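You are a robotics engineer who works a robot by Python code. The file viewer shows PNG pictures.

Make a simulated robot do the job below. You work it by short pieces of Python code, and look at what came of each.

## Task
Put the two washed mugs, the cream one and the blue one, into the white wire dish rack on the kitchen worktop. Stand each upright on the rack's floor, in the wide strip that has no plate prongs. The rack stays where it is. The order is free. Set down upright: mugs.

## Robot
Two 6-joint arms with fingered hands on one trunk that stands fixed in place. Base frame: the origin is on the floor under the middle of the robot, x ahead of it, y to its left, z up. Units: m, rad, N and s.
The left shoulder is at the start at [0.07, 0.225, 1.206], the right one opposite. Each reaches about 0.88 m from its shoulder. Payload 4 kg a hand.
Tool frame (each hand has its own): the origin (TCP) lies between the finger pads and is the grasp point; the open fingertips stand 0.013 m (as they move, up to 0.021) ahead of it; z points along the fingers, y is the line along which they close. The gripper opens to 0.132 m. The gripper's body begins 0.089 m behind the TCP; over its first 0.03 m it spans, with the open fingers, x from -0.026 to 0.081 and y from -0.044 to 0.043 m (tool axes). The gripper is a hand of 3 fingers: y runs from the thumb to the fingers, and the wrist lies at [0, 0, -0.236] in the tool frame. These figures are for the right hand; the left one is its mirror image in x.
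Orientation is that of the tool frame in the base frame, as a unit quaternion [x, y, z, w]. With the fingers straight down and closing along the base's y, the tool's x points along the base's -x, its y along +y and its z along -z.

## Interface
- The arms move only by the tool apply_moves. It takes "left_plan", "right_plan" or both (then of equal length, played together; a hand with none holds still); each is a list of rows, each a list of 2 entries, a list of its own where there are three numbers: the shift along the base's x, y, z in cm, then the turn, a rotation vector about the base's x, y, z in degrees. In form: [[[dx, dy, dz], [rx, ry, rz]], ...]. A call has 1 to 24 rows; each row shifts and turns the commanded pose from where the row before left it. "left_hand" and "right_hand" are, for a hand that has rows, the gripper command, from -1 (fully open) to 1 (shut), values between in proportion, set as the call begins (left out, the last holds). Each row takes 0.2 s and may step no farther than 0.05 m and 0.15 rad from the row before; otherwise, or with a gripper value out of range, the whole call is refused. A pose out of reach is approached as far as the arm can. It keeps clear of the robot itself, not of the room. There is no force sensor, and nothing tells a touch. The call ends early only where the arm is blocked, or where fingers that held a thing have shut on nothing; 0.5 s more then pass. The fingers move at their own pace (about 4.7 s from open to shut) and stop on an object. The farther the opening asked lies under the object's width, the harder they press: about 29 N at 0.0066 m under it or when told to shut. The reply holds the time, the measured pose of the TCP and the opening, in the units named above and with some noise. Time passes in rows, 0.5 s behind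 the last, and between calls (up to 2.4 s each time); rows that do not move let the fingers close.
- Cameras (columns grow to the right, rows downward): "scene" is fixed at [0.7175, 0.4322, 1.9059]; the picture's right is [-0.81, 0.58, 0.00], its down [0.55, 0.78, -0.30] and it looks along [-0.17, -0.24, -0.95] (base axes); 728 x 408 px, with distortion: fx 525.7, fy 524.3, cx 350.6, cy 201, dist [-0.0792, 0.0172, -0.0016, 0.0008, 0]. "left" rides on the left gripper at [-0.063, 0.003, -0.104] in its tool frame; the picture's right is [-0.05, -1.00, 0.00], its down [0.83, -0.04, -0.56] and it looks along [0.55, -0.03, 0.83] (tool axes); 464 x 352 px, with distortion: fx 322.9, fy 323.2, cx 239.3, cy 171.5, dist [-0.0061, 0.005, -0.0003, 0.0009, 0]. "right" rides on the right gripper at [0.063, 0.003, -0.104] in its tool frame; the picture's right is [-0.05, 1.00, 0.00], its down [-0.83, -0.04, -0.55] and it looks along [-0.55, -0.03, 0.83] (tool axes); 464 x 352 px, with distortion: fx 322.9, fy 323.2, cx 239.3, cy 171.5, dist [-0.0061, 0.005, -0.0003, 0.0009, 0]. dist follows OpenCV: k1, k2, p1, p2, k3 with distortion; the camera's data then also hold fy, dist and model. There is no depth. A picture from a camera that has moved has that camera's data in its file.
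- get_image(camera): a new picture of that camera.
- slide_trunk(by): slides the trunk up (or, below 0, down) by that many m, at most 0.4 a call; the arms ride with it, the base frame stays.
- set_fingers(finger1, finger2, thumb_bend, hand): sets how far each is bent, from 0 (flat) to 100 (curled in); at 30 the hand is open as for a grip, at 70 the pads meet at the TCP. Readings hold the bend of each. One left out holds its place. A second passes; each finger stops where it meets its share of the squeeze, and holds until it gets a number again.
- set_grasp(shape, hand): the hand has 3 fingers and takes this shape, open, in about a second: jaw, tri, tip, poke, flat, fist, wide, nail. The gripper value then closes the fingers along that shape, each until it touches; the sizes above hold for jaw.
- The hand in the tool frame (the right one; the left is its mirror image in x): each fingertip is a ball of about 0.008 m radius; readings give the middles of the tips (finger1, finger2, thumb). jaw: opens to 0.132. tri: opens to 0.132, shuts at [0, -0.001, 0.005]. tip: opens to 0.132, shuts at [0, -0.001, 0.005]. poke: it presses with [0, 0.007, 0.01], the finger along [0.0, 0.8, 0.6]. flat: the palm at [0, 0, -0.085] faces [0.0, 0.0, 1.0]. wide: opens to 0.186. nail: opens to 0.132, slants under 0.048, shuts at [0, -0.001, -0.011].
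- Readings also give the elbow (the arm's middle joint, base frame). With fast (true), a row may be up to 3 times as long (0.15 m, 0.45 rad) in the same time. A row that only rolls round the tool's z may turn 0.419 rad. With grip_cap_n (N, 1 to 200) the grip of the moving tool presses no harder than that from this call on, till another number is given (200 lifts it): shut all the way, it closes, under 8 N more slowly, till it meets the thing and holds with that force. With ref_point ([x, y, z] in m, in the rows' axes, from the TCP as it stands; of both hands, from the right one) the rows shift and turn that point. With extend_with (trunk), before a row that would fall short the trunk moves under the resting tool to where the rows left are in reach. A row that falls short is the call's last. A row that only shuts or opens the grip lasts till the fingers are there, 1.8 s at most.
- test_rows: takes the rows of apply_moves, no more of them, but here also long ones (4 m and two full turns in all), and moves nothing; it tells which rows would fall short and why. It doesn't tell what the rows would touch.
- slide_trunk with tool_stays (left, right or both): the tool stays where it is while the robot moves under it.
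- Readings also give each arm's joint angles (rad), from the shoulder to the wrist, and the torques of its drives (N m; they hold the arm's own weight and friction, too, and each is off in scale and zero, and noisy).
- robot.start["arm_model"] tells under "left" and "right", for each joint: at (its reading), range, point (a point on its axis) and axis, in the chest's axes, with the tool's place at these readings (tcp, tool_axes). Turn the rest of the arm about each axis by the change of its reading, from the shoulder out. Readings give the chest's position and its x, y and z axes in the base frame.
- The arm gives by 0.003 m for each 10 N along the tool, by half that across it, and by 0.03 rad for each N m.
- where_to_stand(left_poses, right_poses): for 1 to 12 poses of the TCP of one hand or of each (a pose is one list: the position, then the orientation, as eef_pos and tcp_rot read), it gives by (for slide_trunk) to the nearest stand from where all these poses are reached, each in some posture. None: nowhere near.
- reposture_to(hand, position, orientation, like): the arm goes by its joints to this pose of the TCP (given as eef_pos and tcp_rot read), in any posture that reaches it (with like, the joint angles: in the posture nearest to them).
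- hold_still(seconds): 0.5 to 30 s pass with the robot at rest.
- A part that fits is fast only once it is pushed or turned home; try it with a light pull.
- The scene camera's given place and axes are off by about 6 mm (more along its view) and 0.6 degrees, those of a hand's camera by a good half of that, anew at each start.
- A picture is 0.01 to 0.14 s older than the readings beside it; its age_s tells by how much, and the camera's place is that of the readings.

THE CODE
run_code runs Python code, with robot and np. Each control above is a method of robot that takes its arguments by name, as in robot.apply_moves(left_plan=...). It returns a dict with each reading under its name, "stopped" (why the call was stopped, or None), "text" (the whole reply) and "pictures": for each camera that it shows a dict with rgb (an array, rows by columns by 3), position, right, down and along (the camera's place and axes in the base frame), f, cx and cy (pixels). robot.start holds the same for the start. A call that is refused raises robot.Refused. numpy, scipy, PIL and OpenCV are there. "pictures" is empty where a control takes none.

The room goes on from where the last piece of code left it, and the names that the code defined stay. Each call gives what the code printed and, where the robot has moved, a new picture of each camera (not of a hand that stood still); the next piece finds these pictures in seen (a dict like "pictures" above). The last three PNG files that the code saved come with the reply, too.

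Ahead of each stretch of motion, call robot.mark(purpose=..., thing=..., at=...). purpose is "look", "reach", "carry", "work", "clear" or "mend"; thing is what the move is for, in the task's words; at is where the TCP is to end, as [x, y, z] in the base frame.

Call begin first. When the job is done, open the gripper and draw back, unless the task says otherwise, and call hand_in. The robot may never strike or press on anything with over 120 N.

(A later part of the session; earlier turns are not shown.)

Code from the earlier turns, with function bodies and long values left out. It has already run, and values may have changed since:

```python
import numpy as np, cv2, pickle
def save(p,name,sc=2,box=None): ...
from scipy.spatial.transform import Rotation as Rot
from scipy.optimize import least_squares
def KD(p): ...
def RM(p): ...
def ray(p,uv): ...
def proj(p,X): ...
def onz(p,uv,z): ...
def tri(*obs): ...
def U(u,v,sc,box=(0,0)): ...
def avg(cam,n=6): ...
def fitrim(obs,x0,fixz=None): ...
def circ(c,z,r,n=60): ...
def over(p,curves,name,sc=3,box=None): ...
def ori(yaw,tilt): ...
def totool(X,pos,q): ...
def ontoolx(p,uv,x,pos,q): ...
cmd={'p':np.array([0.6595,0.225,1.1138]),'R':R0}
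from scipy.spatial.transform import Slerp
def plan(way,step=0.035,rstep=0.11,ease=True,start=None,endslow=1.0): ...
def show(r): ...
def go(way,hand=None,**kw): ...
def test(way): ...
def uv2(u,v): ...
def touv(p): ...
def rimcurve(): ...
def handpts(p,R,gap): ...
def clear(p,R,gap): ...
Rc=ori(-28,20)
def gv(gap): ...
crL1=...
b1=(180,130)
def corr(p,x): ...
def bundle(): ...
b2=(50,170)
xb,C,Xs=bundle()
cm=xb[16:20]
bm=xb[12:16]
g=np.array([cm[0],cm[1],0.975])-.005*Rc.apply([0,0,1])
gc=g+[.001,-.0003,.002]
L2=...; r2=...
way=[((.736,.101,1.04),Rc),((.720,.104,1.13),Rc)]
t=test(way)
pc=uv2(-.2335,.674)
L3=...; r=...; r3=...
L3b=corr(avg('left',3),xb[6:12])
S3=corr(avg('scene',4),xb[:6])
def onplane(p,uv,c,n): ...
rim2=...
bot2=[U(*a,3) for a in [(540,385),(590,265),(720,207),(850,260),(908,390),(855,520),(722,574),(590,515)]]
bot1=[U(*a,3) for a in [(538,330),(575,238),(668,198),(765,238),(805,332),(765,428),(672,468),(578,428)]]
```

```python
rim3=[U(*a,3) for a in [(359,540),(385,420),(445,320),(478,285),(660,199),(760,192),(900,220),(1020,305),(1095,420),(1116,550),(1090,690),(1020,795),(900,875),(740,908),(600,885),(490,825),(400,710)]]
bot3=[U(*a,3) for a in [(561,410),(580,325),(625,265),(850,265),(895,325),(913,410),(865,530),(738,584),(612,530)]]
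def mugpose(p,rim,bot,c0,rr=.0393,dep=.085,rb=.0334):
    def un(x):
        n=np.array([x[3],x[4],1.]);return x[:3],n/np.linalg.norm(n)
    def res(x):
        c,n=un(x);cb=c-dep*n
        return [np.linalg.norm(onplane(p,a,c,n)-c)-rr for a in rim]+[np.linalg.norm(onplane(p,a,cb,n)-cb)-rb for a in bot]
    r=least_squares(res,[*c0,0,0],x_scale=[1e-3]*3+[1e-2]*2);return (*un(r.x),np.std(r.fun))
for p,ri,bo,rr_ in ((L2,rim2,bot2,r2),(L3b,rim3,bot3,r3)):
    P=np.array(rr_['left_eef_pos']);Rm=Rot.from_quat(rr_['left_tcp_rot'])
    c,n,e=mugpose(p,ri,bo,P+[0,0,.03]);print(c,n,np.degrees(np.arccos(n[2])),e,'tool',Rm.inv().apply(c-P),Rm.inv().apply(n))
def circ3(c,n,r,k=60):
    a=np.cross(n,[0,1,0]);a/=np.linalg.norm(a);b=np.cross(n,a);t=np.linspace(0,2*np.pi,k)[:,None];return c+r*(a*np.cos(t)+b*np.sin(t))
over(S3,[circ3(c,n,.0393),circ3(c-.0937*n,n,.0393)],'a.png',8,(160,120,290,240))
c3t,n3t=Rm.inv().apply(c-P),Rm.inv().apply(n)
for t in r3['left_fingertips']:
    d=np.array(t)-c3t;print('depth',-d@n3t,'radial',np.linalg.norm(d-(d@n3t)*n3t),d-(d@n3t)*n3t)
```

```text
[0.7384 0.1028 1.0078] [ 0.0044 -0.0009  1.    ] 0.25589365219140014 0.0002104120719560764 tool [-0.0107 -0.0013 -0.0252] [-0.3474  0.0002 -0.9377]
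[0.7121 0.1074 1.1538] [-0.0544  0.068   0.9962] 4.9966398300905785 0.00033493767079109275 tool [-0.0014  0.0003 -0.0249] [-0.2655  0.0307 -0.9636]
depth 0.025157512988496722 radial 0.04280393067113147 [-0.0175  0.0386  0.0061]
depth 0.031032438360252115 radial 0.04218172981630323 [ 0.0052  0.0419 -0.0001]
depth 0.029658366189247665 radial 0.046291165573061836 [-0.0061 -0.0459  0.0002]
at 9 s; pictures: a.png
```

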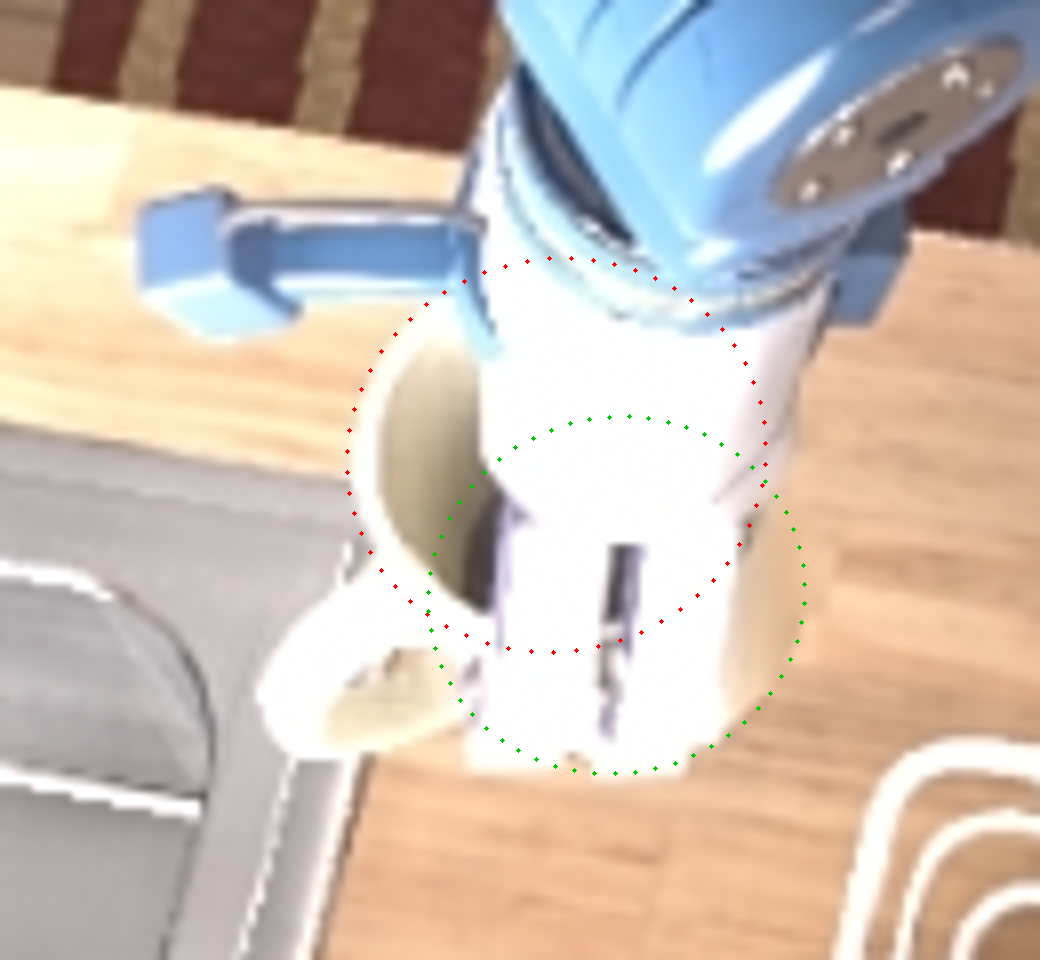

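```python
H=.0935
def placepose(ct,nt,Rn,xy,zbase):
    n=Rn.apply(nt);ax=np.cross(n,[0,0,1.]);R=Rot.from_rotvec(ax/max(np.linalg.norm(ax),1e-9)*np.arccos(np.clip(n[2],-1,1)))*Rn
    return np.array([xy[0],xy[1],zbase+H])-R.apply(ct),R
pp,Rp=placepose(c3t,n3t,ori(-70,20),pc,.975)
print(pp,Rp.apply([0,0,1]),clear(pp-[0,0,.036],Rp,.1))
sl=Slerp([0,1],Rot.concatenate([Rc,Rp]))
way=[((.675,.205,1.138),sl(.5)),((pp[0]+.002,pp[1]-.012,1.125),sl(.95)),((pp[0],pp[1],1.085),Rp),(pp,Rp)]
t=test(way);print(t)
if t.startswith('every'):
    r=go(way,step=.025,rstep=.08);r4=r
    L4=corr(avg('left',4),xb[6:12]);S4=corr(avg('scene',4),xb[:6])
    P=np.array(r['left_eef_pos']);Rm=Rot.from_quat(r['left_tcp_rot']);c=P+Rm.apply(c3t);n=Rm.apply(n3t)
    over(L4,[circ3(c,n,.0393),circ3(c-.085*n,n,.0334),np.array([Xs[k] for k in Xs])],'c.png',3)
    over(S4,[circ3(c,n,.0393),circ3(c-H*n,n,.0393)],'a.png',6,(240,190,420,350))
```

```text
[0.6439 0.3066 1.0441] [ 0.1184 -0.2396 -0.9636] 0.020081034028785555
every row is in reach
left fingertips at the last pose, as now bent (base frame): [[0.683, 0.307, 1.044], [0.678, 0.33, 1.037], [0.6, 0.29, 1.039]]
14 rows
stopped None
time_s 12.6
left_eef_pos [0.6439, 0.3063, 1.0447]
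left_tcp_rot [0.57, 0.81, -0.066, 0.12]
left_finger_gap 0.0679
left_bend [52.0, 50.0, 48.0]
left_fingertips [[-0.0122, 0.0381, 0.0054], [0.0121, 0.0412, 0.0062], [0.0004, -0.0465, 0.0039]]
left_joint angles [2.363, 0.314, 0.0, 1.265, 0.058, -0.997, 0.08]
left_joint torques [18.47, -3.05, 1.23, -5.67, -0.23, 0.32, 0.12]
left_elbow [0.3072, 0.3285, 1.4026]
chest position [0.0172, 0.0006, 1.2055]
err [-0.     -0.0003  0.0006] [-0.2505 -0.0388  0.0302]
at 13 s; pictures: scene, left, c.png, a.png
```

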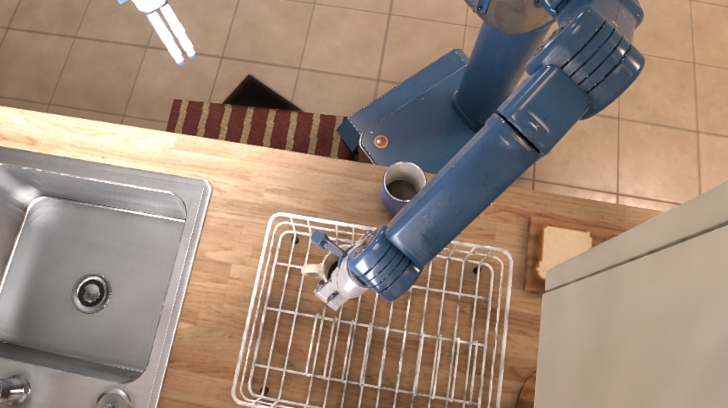

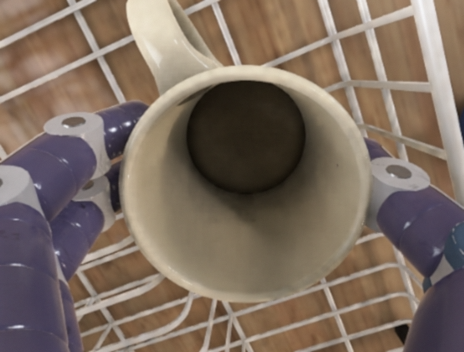

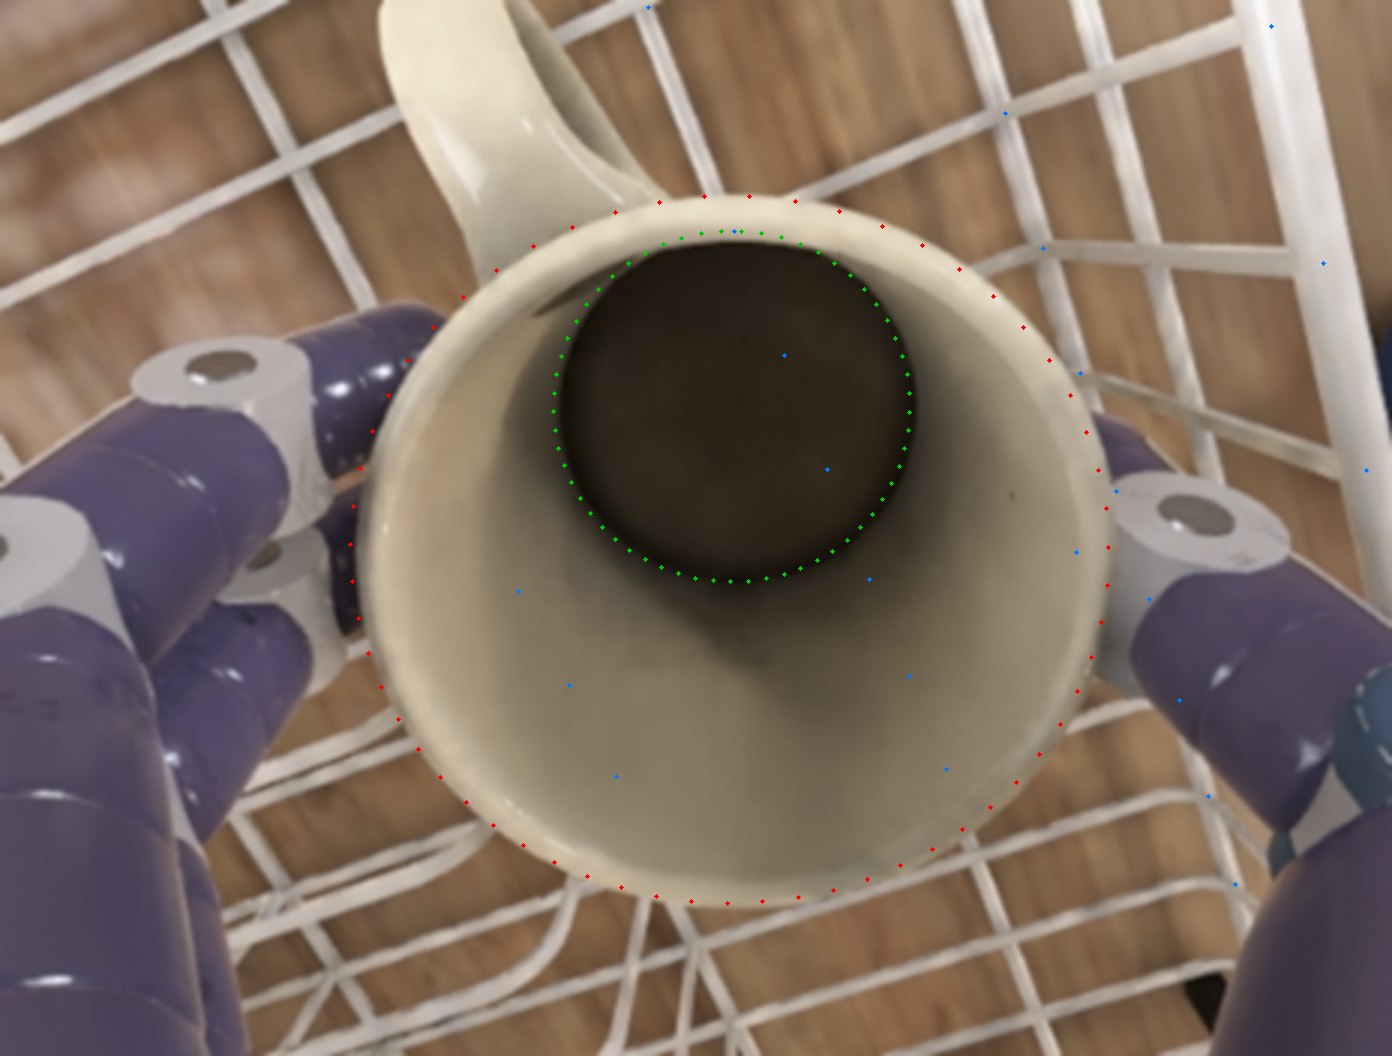

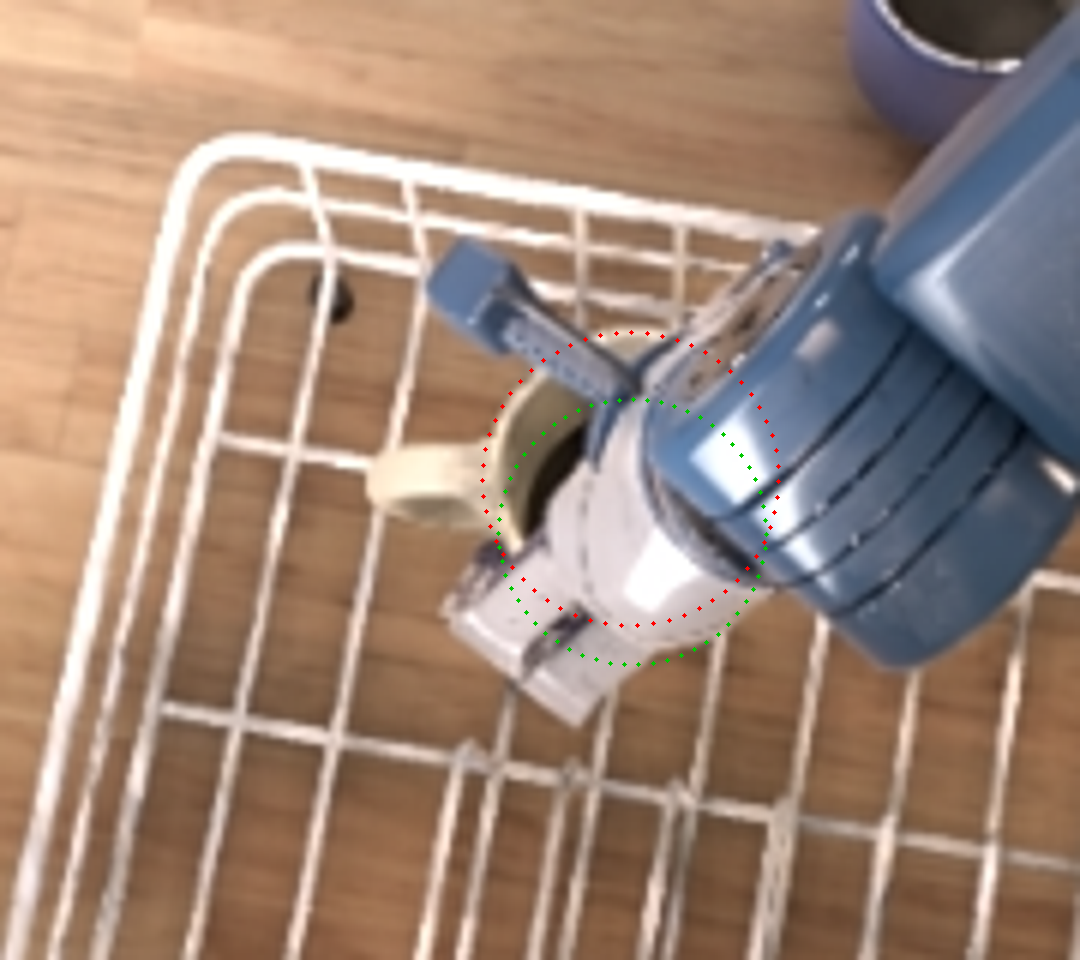

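```python
def wire(obsl,u0):
    def res(x): return [touv(onz(p,a,x[1]))[0]-x[0]-x[2]*(touv(onz(p,a,x[1]))[1]-.67) for p,a in obsl]+[x[2]*.02]
    r=least_squares(res,[u0,.937,0]);return r.x,np.std(r.fun)
print(wire([(C['L'],U(*a,3)) for a in [(640,274),(520,148),(385,10)]]+[(C['L1'],U(*a,6,b2)) for a in [(20,760),(300,842),(490,898)]]+[(L4,U(*a,3)) for a in [(830,184),(960,129)]],-.263))
print(wire([(C['L'],U(*a,3)) for a in [(775,167),(660,27)]]+[(L4,U(*a,3)) for a in [(20,291),(200,205),(380,123),(590,25)]],-.313))
print(wire([(C['L'],U(*a,3)) for a in [(340,547),(227,460),(175,420)]]+[(L4,U(*a,3)) for a in [(300,985),(480,918),(1090,718)]]+[(C['S'],U(*a,4,b1)) for a in [(938,540),(926,625),(908,760)]],-.114))
print(wire([(C['L'],U(*a,3)) for a in [(295,592),(225,542)]]+[(L4,U(*a,3)) for a in [(560,995),(800,910),(1100,812)]]+[(C['S'],U(*a,4,b1)) for a in [(1001,550),(990,636),(975,770)]],-.084))
```

```text
(array([-0.2643,  0.9378, -0.0021]), np.float64(0.0003490606744734531))
(array([-0.3136,  0.9366, -0.002 ]), np.float64(0.00018308141898393154))
(array([-0.1132,  0.9352, -0.0052]), np.float64(0.0009021194379446816))
(array([-0.0833,  0.9356,  0.0063]), np.float64(0.0010504411651195403))
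at 13 s; pictures: none, as the robot has not moved
```

```python
pf=pp+[0,0,.937-.975]
r=go([(pf,Rp)],step=.008);r5=r
L5=corr(avg('left',3),xb[6:12])
P=np.array(r['left_eef_pos']);Rm=Rot.from_quat(r['left_tcp_rot']);c=P+Rm.apply(c3t);n=Rm.apply(n3t);print(c-H*n,n)
save(np.hstack([L4['rgb'],L5['rgb']]),'a.png',2)
over(L5,[circ3(c,n,.0393),circ3(c-.085*n,n,.0334),np.array([Xs[k] for k in Xs])],'c.png',3)
```

```text
6 rows
stopped None
time_s 14.3
left_eef_pos [0.6423, 0.305, 1.0083]
left_tcp_rot [0.571, 0.81, -0.066, 0.121]
left_finger_gap 0.0679
left_bend [52.0, 50.0, 48.0]
left_fingertips [[-0.0122, 0.0381, 0.0054], [0.0117, 0.0409, 0.005], [0.0004, -0.0465, 0.0039]]
left_joint angles [2.306, 0.321, 0.0, 1.29, 0.073, -0.922, 0.049]
left_joint torques [16.76, -3.92, 0.8, -4.72, -0.23, -0.15, 0.0]
left_elbow [0.3172, 0.3257, 1.3885]
chest position [0.0142, 0.0003, 1.2057]
err [-0.0016 -0.0016  0.0022] [-0.3021 -0.1389 -0.0552]
[0.6402 0.3095 0.9391] [-0.0024  0.0053  1.    ]
at 14 s; pictures: scene, left, a.png, c.png
```

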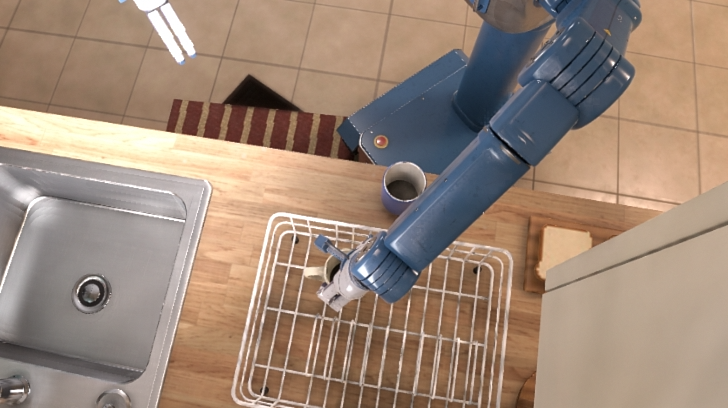

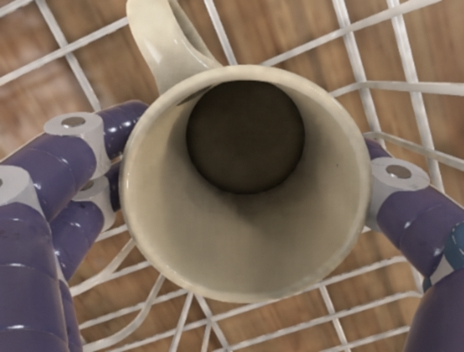

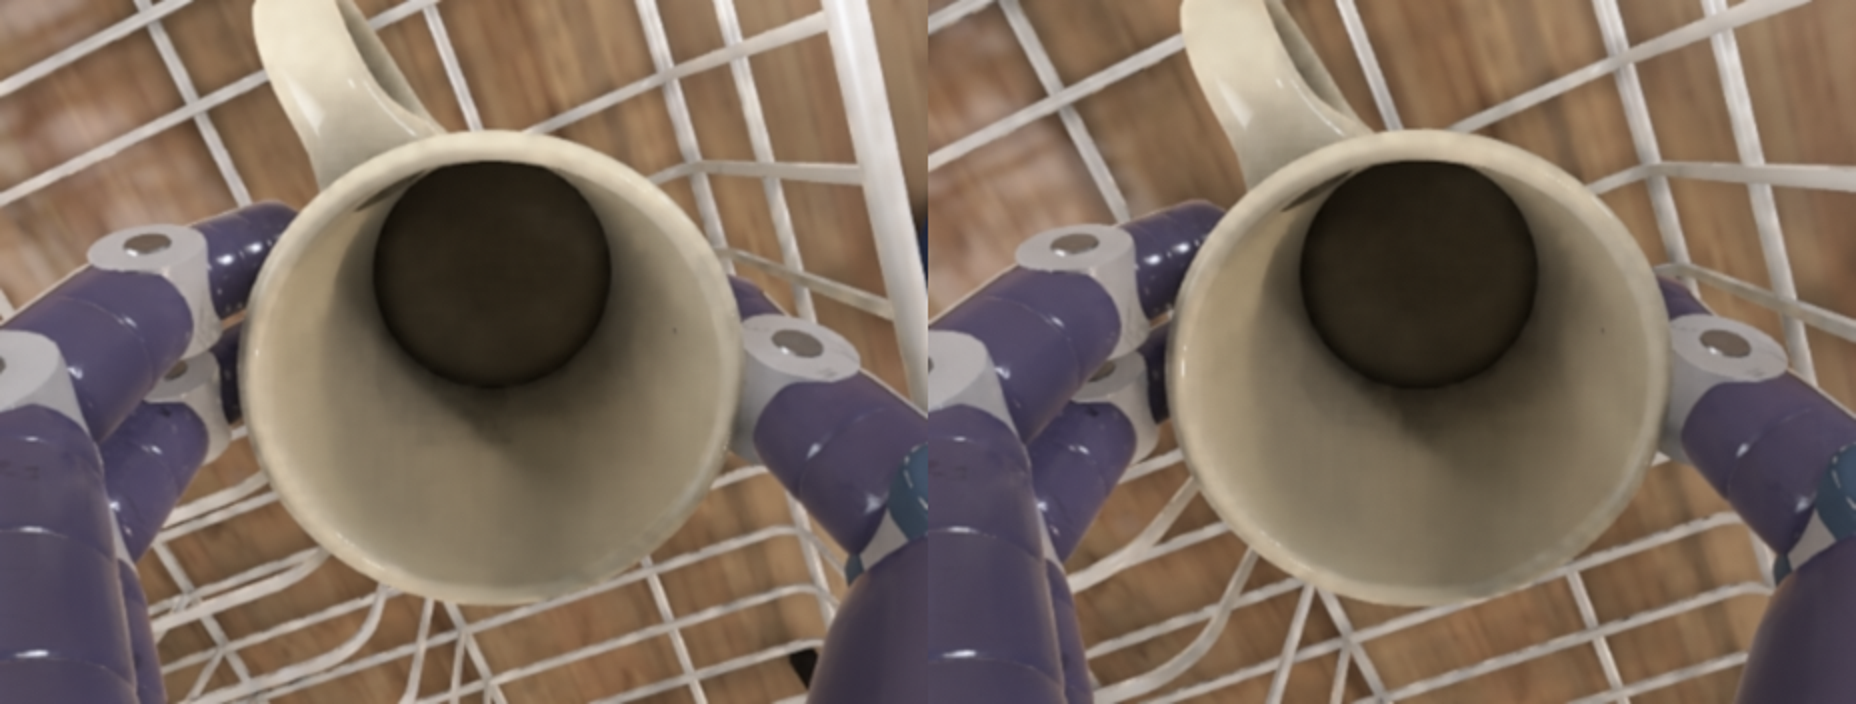

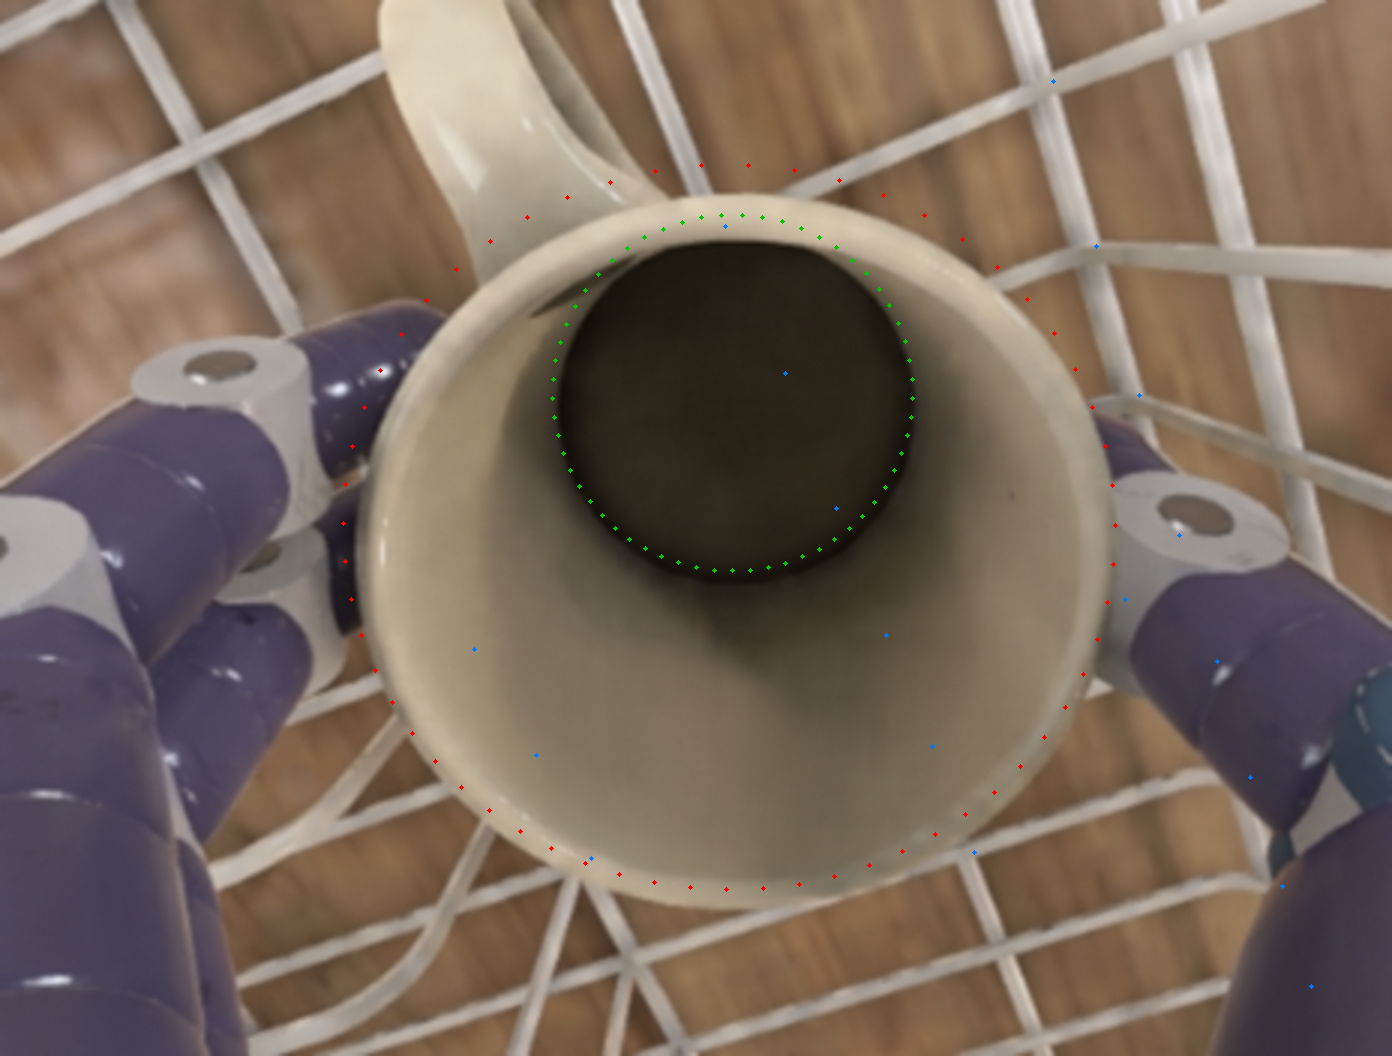

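```python
Rb=ori(-68,0)
up=cmd['p']+[0,0,.08]
slb=Slerp([0,1],Rot.concatenate([Rp,Rb]))
way=[(cmd['p']+[-.001,0,.055],Rp),((.615,.296,1.095),slb(.2)),((.50,.25,1.092),slb(.85)),((bm[0],bm[1],1.055),Rb)]
t=test(way);print(t)
if t.startswith('every'):
    robot.mark(purpose='clear',thing='cream mug',at=list(map(float,cmd['p']+[0,0,.07])))
    r=robot.apply_moves(left_plan=[[[0,0,0],[0,0,0]]],left_hand=gv(.108));show(r)
    L6=corr(avg('left',3),xb[6:12])
    save(np.hstack([L5['rgb'],L6['rgb']]),'a.png',2)
    if r['left_finger_gap']>.098:
        r=go([(cmd['p']+[-.001,0,.07],Rp)],step=.022)
        L7=corr(avg('left',3),xb[6:12])
        over(L7,[circ(pc,.939+H,.0393),circ(pc,.939+H-.085,.0334),np.array([Xs[k] for k in Xs])],'c.png',3)
```

```text
every row is in reach
left fingertips at the last pose, as now bent (base frame): [[0.496, 0.235, 1.05], [0.489, 0.259, 1.05], [0.413, 0.215, 1.051]]
stopped None
time_s 16.0
left_eef_pos [0.6421, 0.3063, 1.0069]
left_tcp_rot [0.571, 0.81, -0.066, 0.119]
left_finger_gap 0.1074
left_bend [37.0, 37.0, 38.0]
left_fingertips [[-0.0117, 0.0615, 0.0047], [0.0129, 0.0622, 0.005], [0.0001, -0.0638, 0.0031]]
left_joint angles [2.299, 0.319, 0.0, 1.281, 0.077, -0.927, 0.049]
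left_joint torques [16.54, -3.88, 1.63, -5.69, -0.21, 0.17, 0.08]
left_elbow [0.3203, 0.3288, 1.3871]
chest position [0.0144, 0.0002, 1.2062]
4 rows
stopped None
time_s 17.2
left_eef_pos [0.6396, 0.3073, 1.076]
left_tcp_rot [0.57, 0.81, -0.066, 0.119]
left_finger_gap 0.1074
left_bend [37.0, 37.0, 38.0]
left_fingertips [[-0.0117, 0.0615, 0.0047], [0.0129, 0.0622, 0.005], [0.0001, -0.0638, 0.0031]]
left_joint angles [2.405, 0.312, 0.0, 1.243, 0.045, -1.065, 0.099]
left_joint torques [15.51, -3.95, 1.16, -5.02, -0.23, 0.14, 0.1]
left_elbow [0.2971, 0.3249, 1.4164]
chest position [0.0125, 0.0011, 1.2062]
err [-0.0033  0.0007 -0.0001] [-0.1852  0.054   0.0228]
at 17 s; pictures: scene, left, a.png, c.png
```

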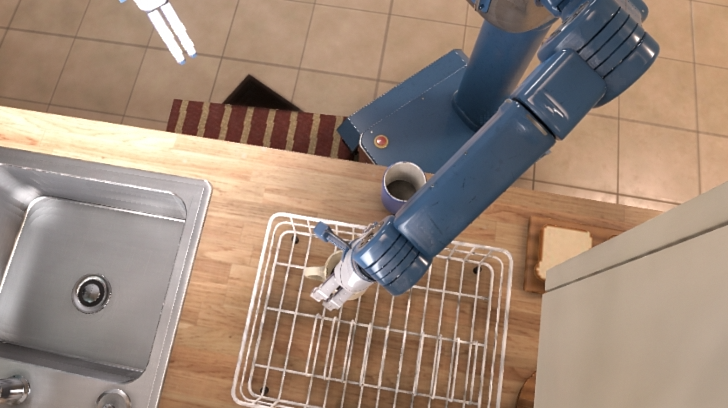

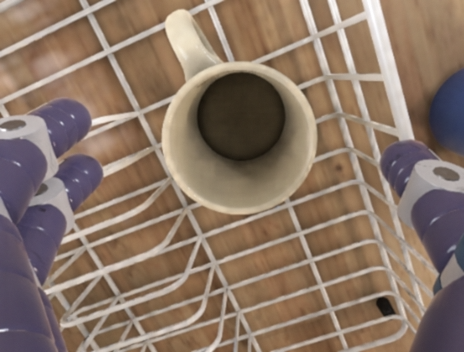

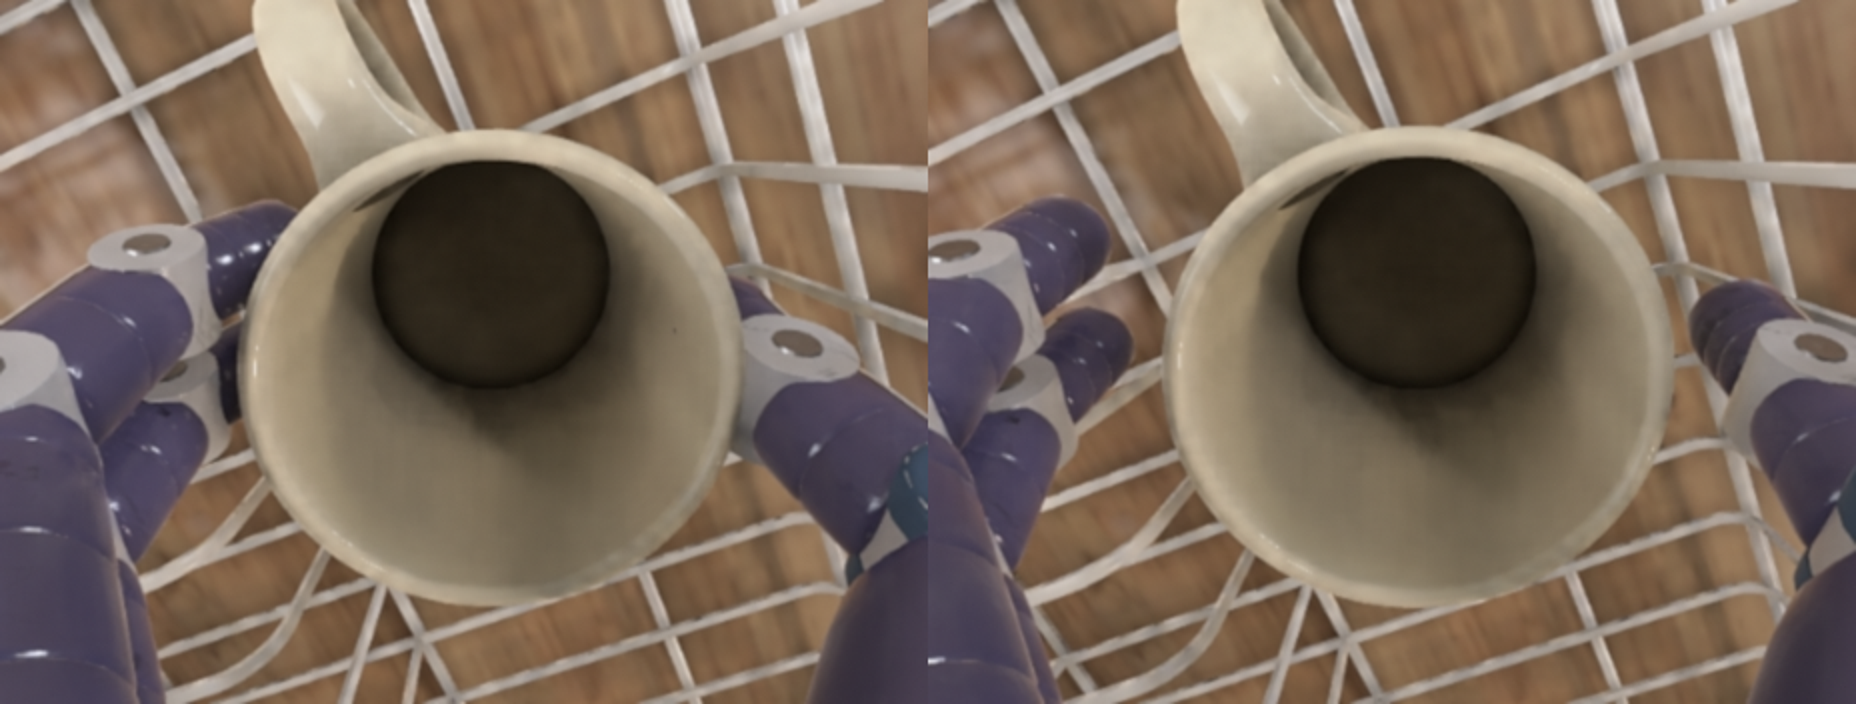

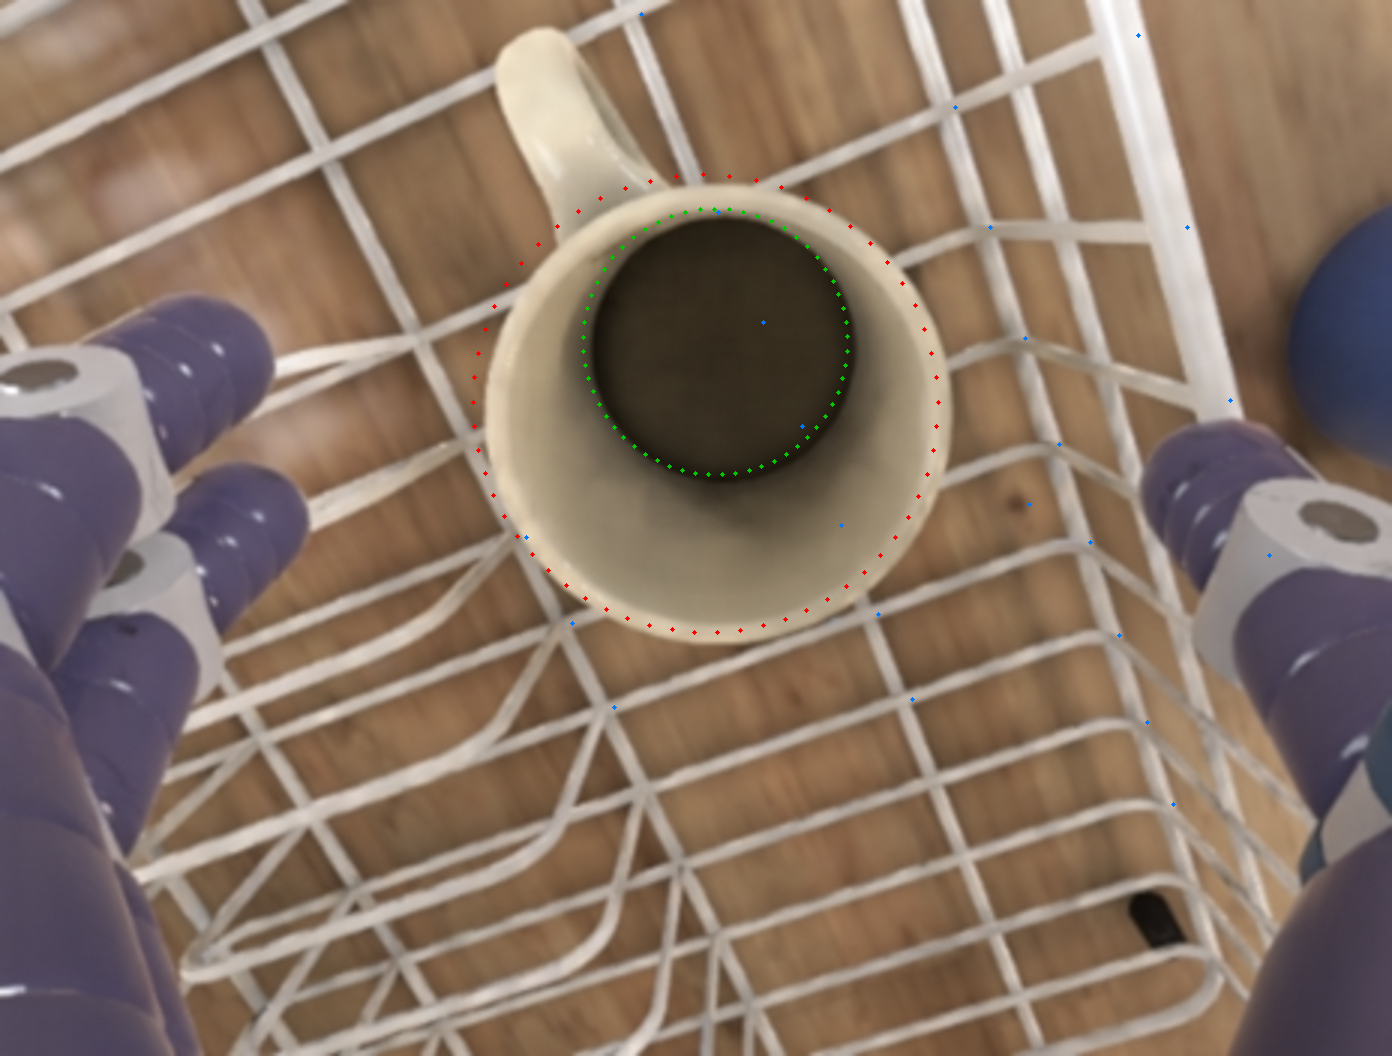

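```python
way=[((.51,.253,1.082),slb(.8)),((bm[0],bm[1],1.05),Rb)]
robot.mark(purpose='reach',thing='blue mug',at=[float(bm[0]),float(bm[1]),.978])
r=go(way,step=.032);r8=r
L8=corr(avg('left',4),xb[6:12]);S8=corr(avg('scene',4),xb[:6])
over(L8,[circ(bm,1.008,.0393),circ(bm,.923,.0334),np.array([Xs[k] for k in Xs])],'c.png',3)
over(S8,[circ(pc,.939+H,.0393),circ(pc,.939,.0393),np.array([Xs[k] for k in Xs])],'a.png',4,(180,130,540,408))
```

```text
8 rows
stopped None
time_s 19.3
left_eef_pos [0.454, 0.2312, 1.0484]
left_tcp_rot [0.56, 0.829, -0.002, 0.002]
left_finger_gap 0.1074
left_bend [37.0, 37.0, 38.0]
left_fingertips [[-0.0117, 0.0615, 0.0047], [0.0129, 0.0622, 0.005], [0.0001, -0.0638, 0.0031]]
left_joint angles [2.81, 0.035, 0.0, 2.061, -0.042, -0.738, 0.4]
left_joint torques [11.27, 0.61, 1.33, -4.11, -0.37, 0.04, 0.03]
left_elbow [0.2042, 0.2356, 1.502]
chest position [0.0107, 0.0011, 1.2058]
err [-0.0028 -0.001  -0.0016] [-0.318  -0.0618 -0.079 ]
at 19 s; pictures: scene, left, c.png, a.png
```

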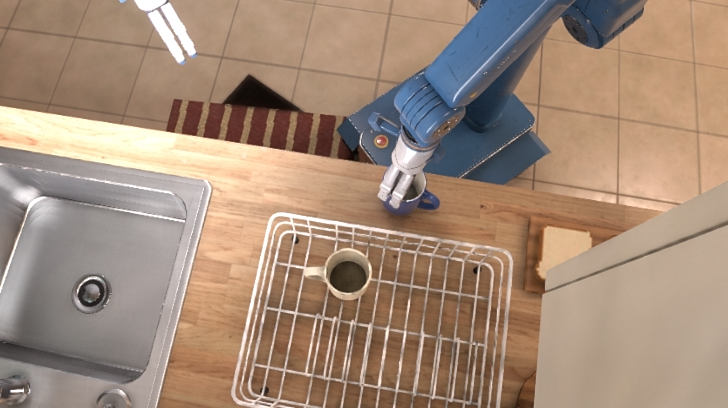

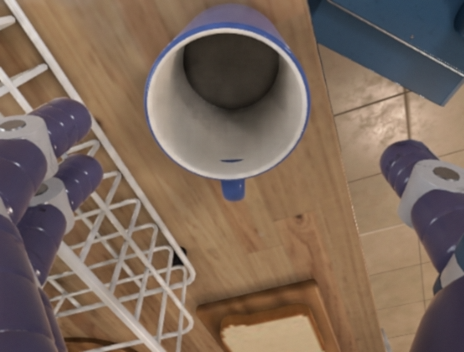

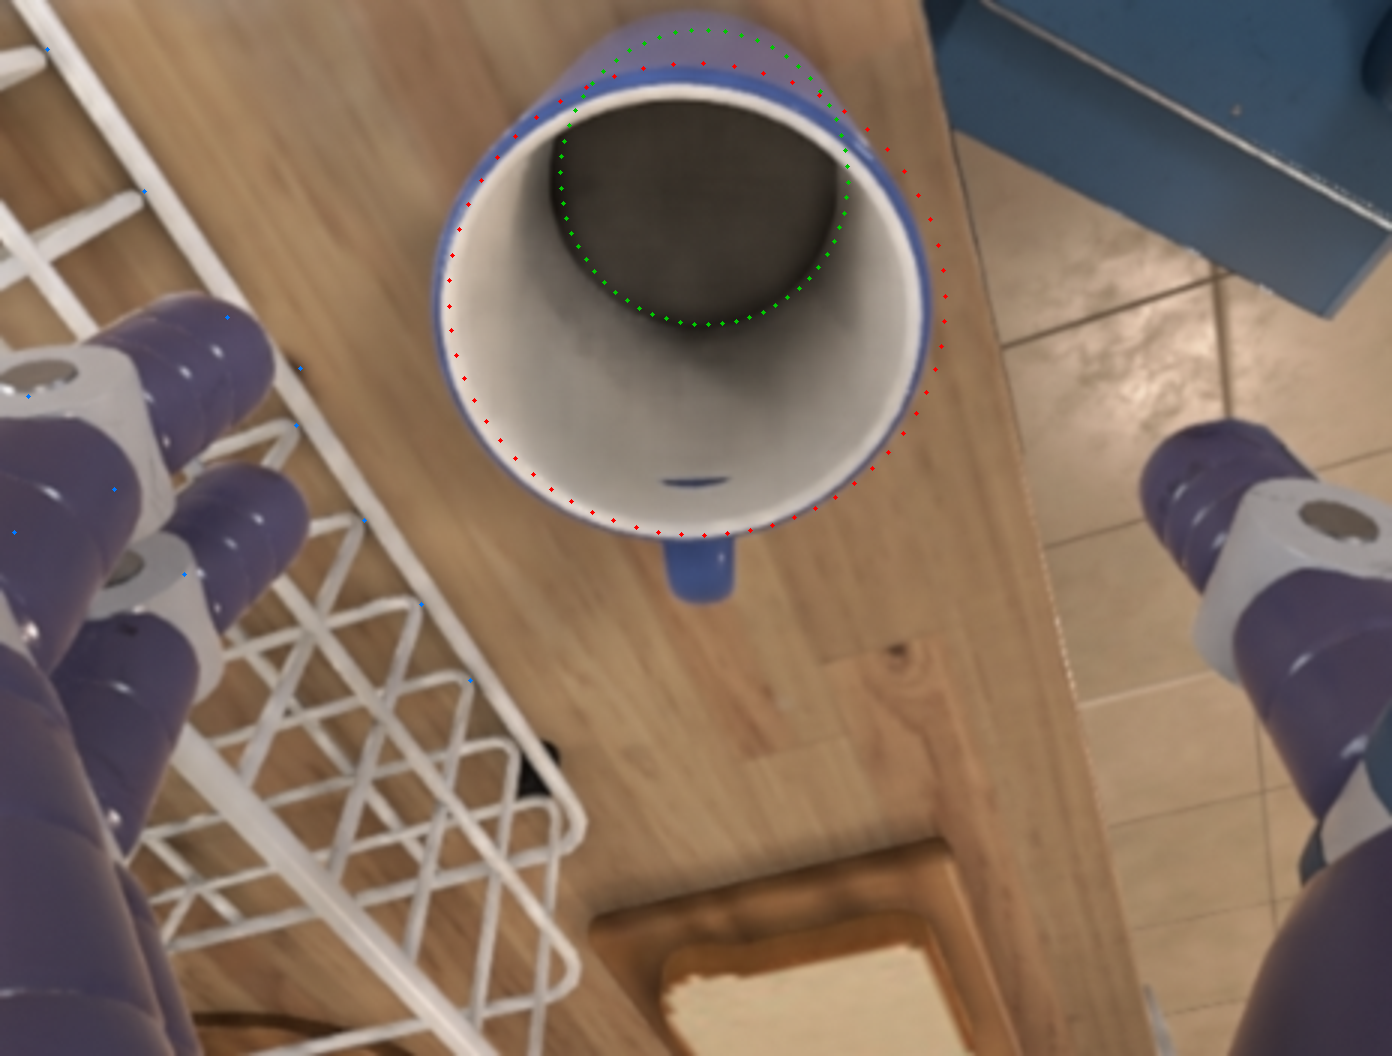

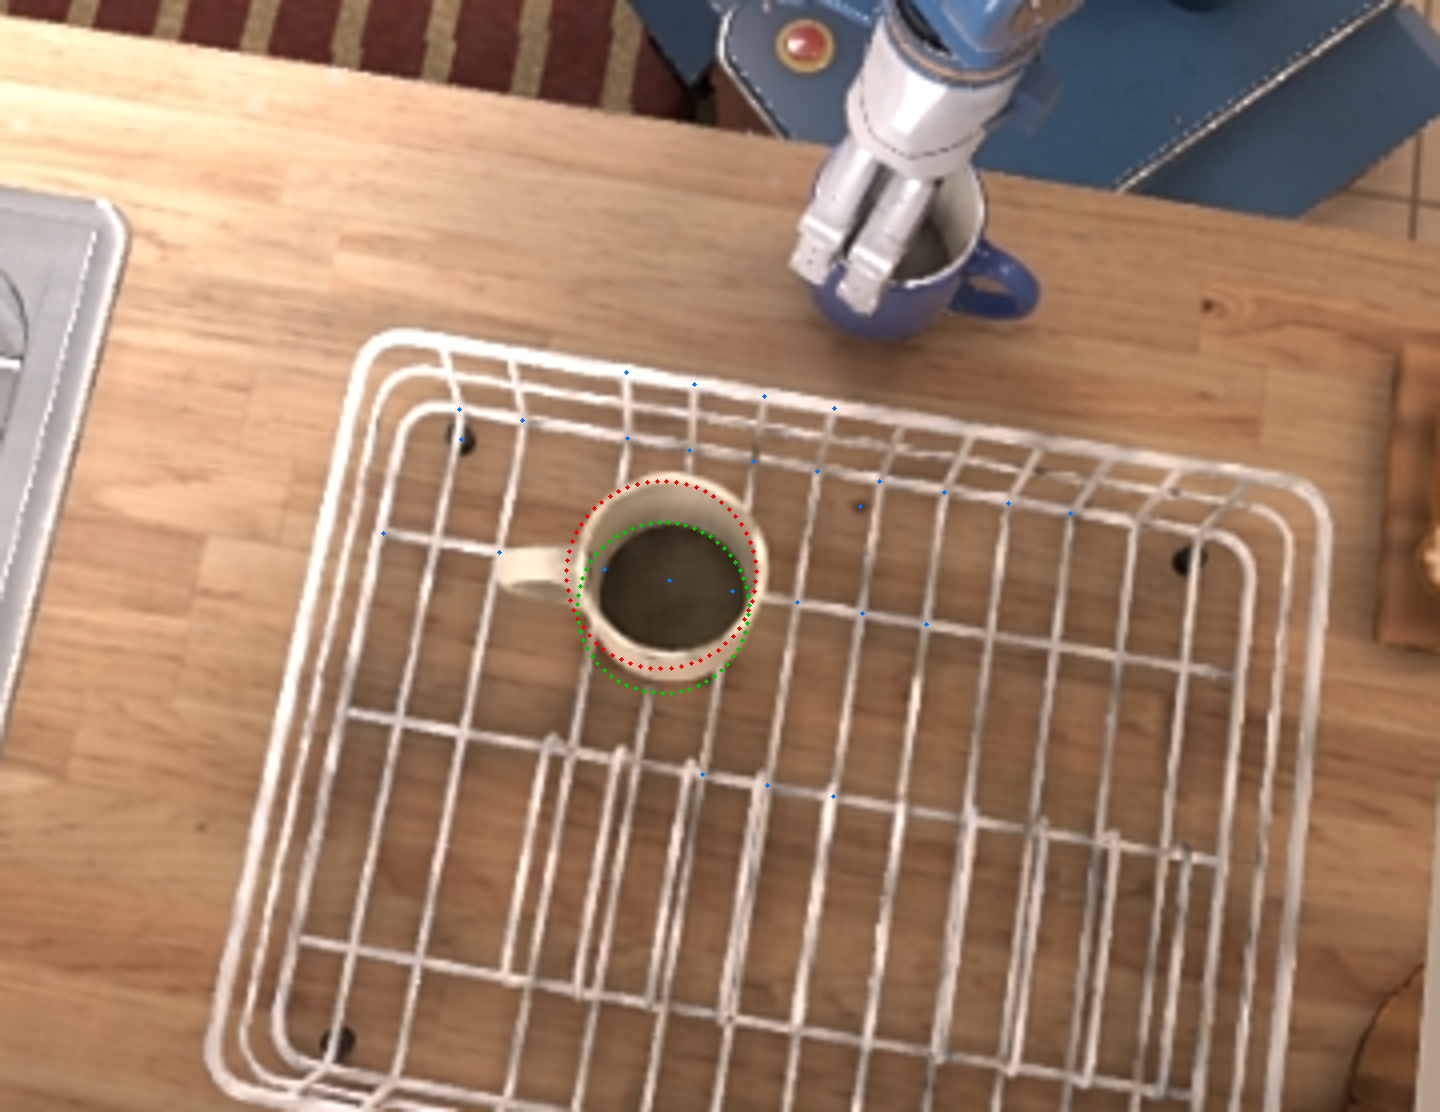

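```python
rim8=[U(*a,3) for a in [(432,305),(455,210),(520,125),(600,78),(685,66),(770,82),(850,130),(910,210),(933,310),(910,410),(840,495),(690,541),(540,500),(460,410)]]
f,e=fitrim([(L8,a) for a in rim8],[.456,.232,1,.04],1.008);print(f,e)
g=np.array([f[0],f[1],.977]);print(clear(g,Rb,.11))
gc=g+[.002,.0007,.001]
robot.mark(purpose='reach',thing='blue mug',at=list(map(float,g)))
r=go([(gc+[0,0,.04],Rb),(gc,Rb)],step=.018)
if not r['stopped'] and np.linalg.norm(np.array(r['left_eef_pos'])-g)<.004:
    r=robot.apply_moves(left_plan=[[[0,0,0],[0,0,0]]],left_hand=1,grip_cap_n=25);show(r);r9=r
    L9=corr(avg('left',4),xb[6:12])
    over(L9,[circ(f,1.008,.0393),circ(f,.923,.0334)],'c.png',3)
```

```text
[0.4583 0.2341 1.     0.0399] 0.00025995484488109966
0.031529992468061846
5 rows
stopped None
time_s 20.9
left_eef_pos [0.4599, 0.2343, 0.9782]
left_tcp_rot [0.56, 0.829, -0.003, 0.002]
left_finger_gap 0.1074
left_bend [37.0, 37.0, 38.0]
left_fingertips [[-0.0117, 0.0615, 0.0047], [0.0129, 0.0622, 0.005], [0.0001, -0.0638, 0.0031]]
left_joint angles [2.637, 0.059, 0.0, 2.079, -0.086, -0.546, 0.426]
left_joint torques [13.41, -0.98, 1.37, -2.62, -0.44, 0.28, 0.06]
left_elbow [0.2527, 0.2439, 1.472]
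chest position [0.0141, -0.0005, 1.2067]
err [-0.0004 -0.0005  0.0002] [-0.413   0.0022 -0.079 ]
stopped None
time_s 23.7
left_eef_pos [0.4597, 0.2347, 0.978]
left_tcp_rot [0.561, 0.828, -0.002, 0.003]
left_finger_gap 0.0689
left_bend [50.0, 51.0, 48.0]
left_fingertips [[-0.0118, 0.0391, 0.0056], [0.0122, 0.0404, 0.0044], [-0.0003, -0.0471, 0.0042]]
left_joint angles [2.632, 0.061, 0.0, 2.075, -0.089, -0.546, 0.428]
left_joint torques [12.64, 0.13, 1.52, -3.78, -0.54, 0.19, 0.05]
left_elbow [0.2524, 0.2442, 1.4734]
chest position [0.0114, 0.0011, 1.2069]
at 24 s; pictures: scene, left, c.png
```

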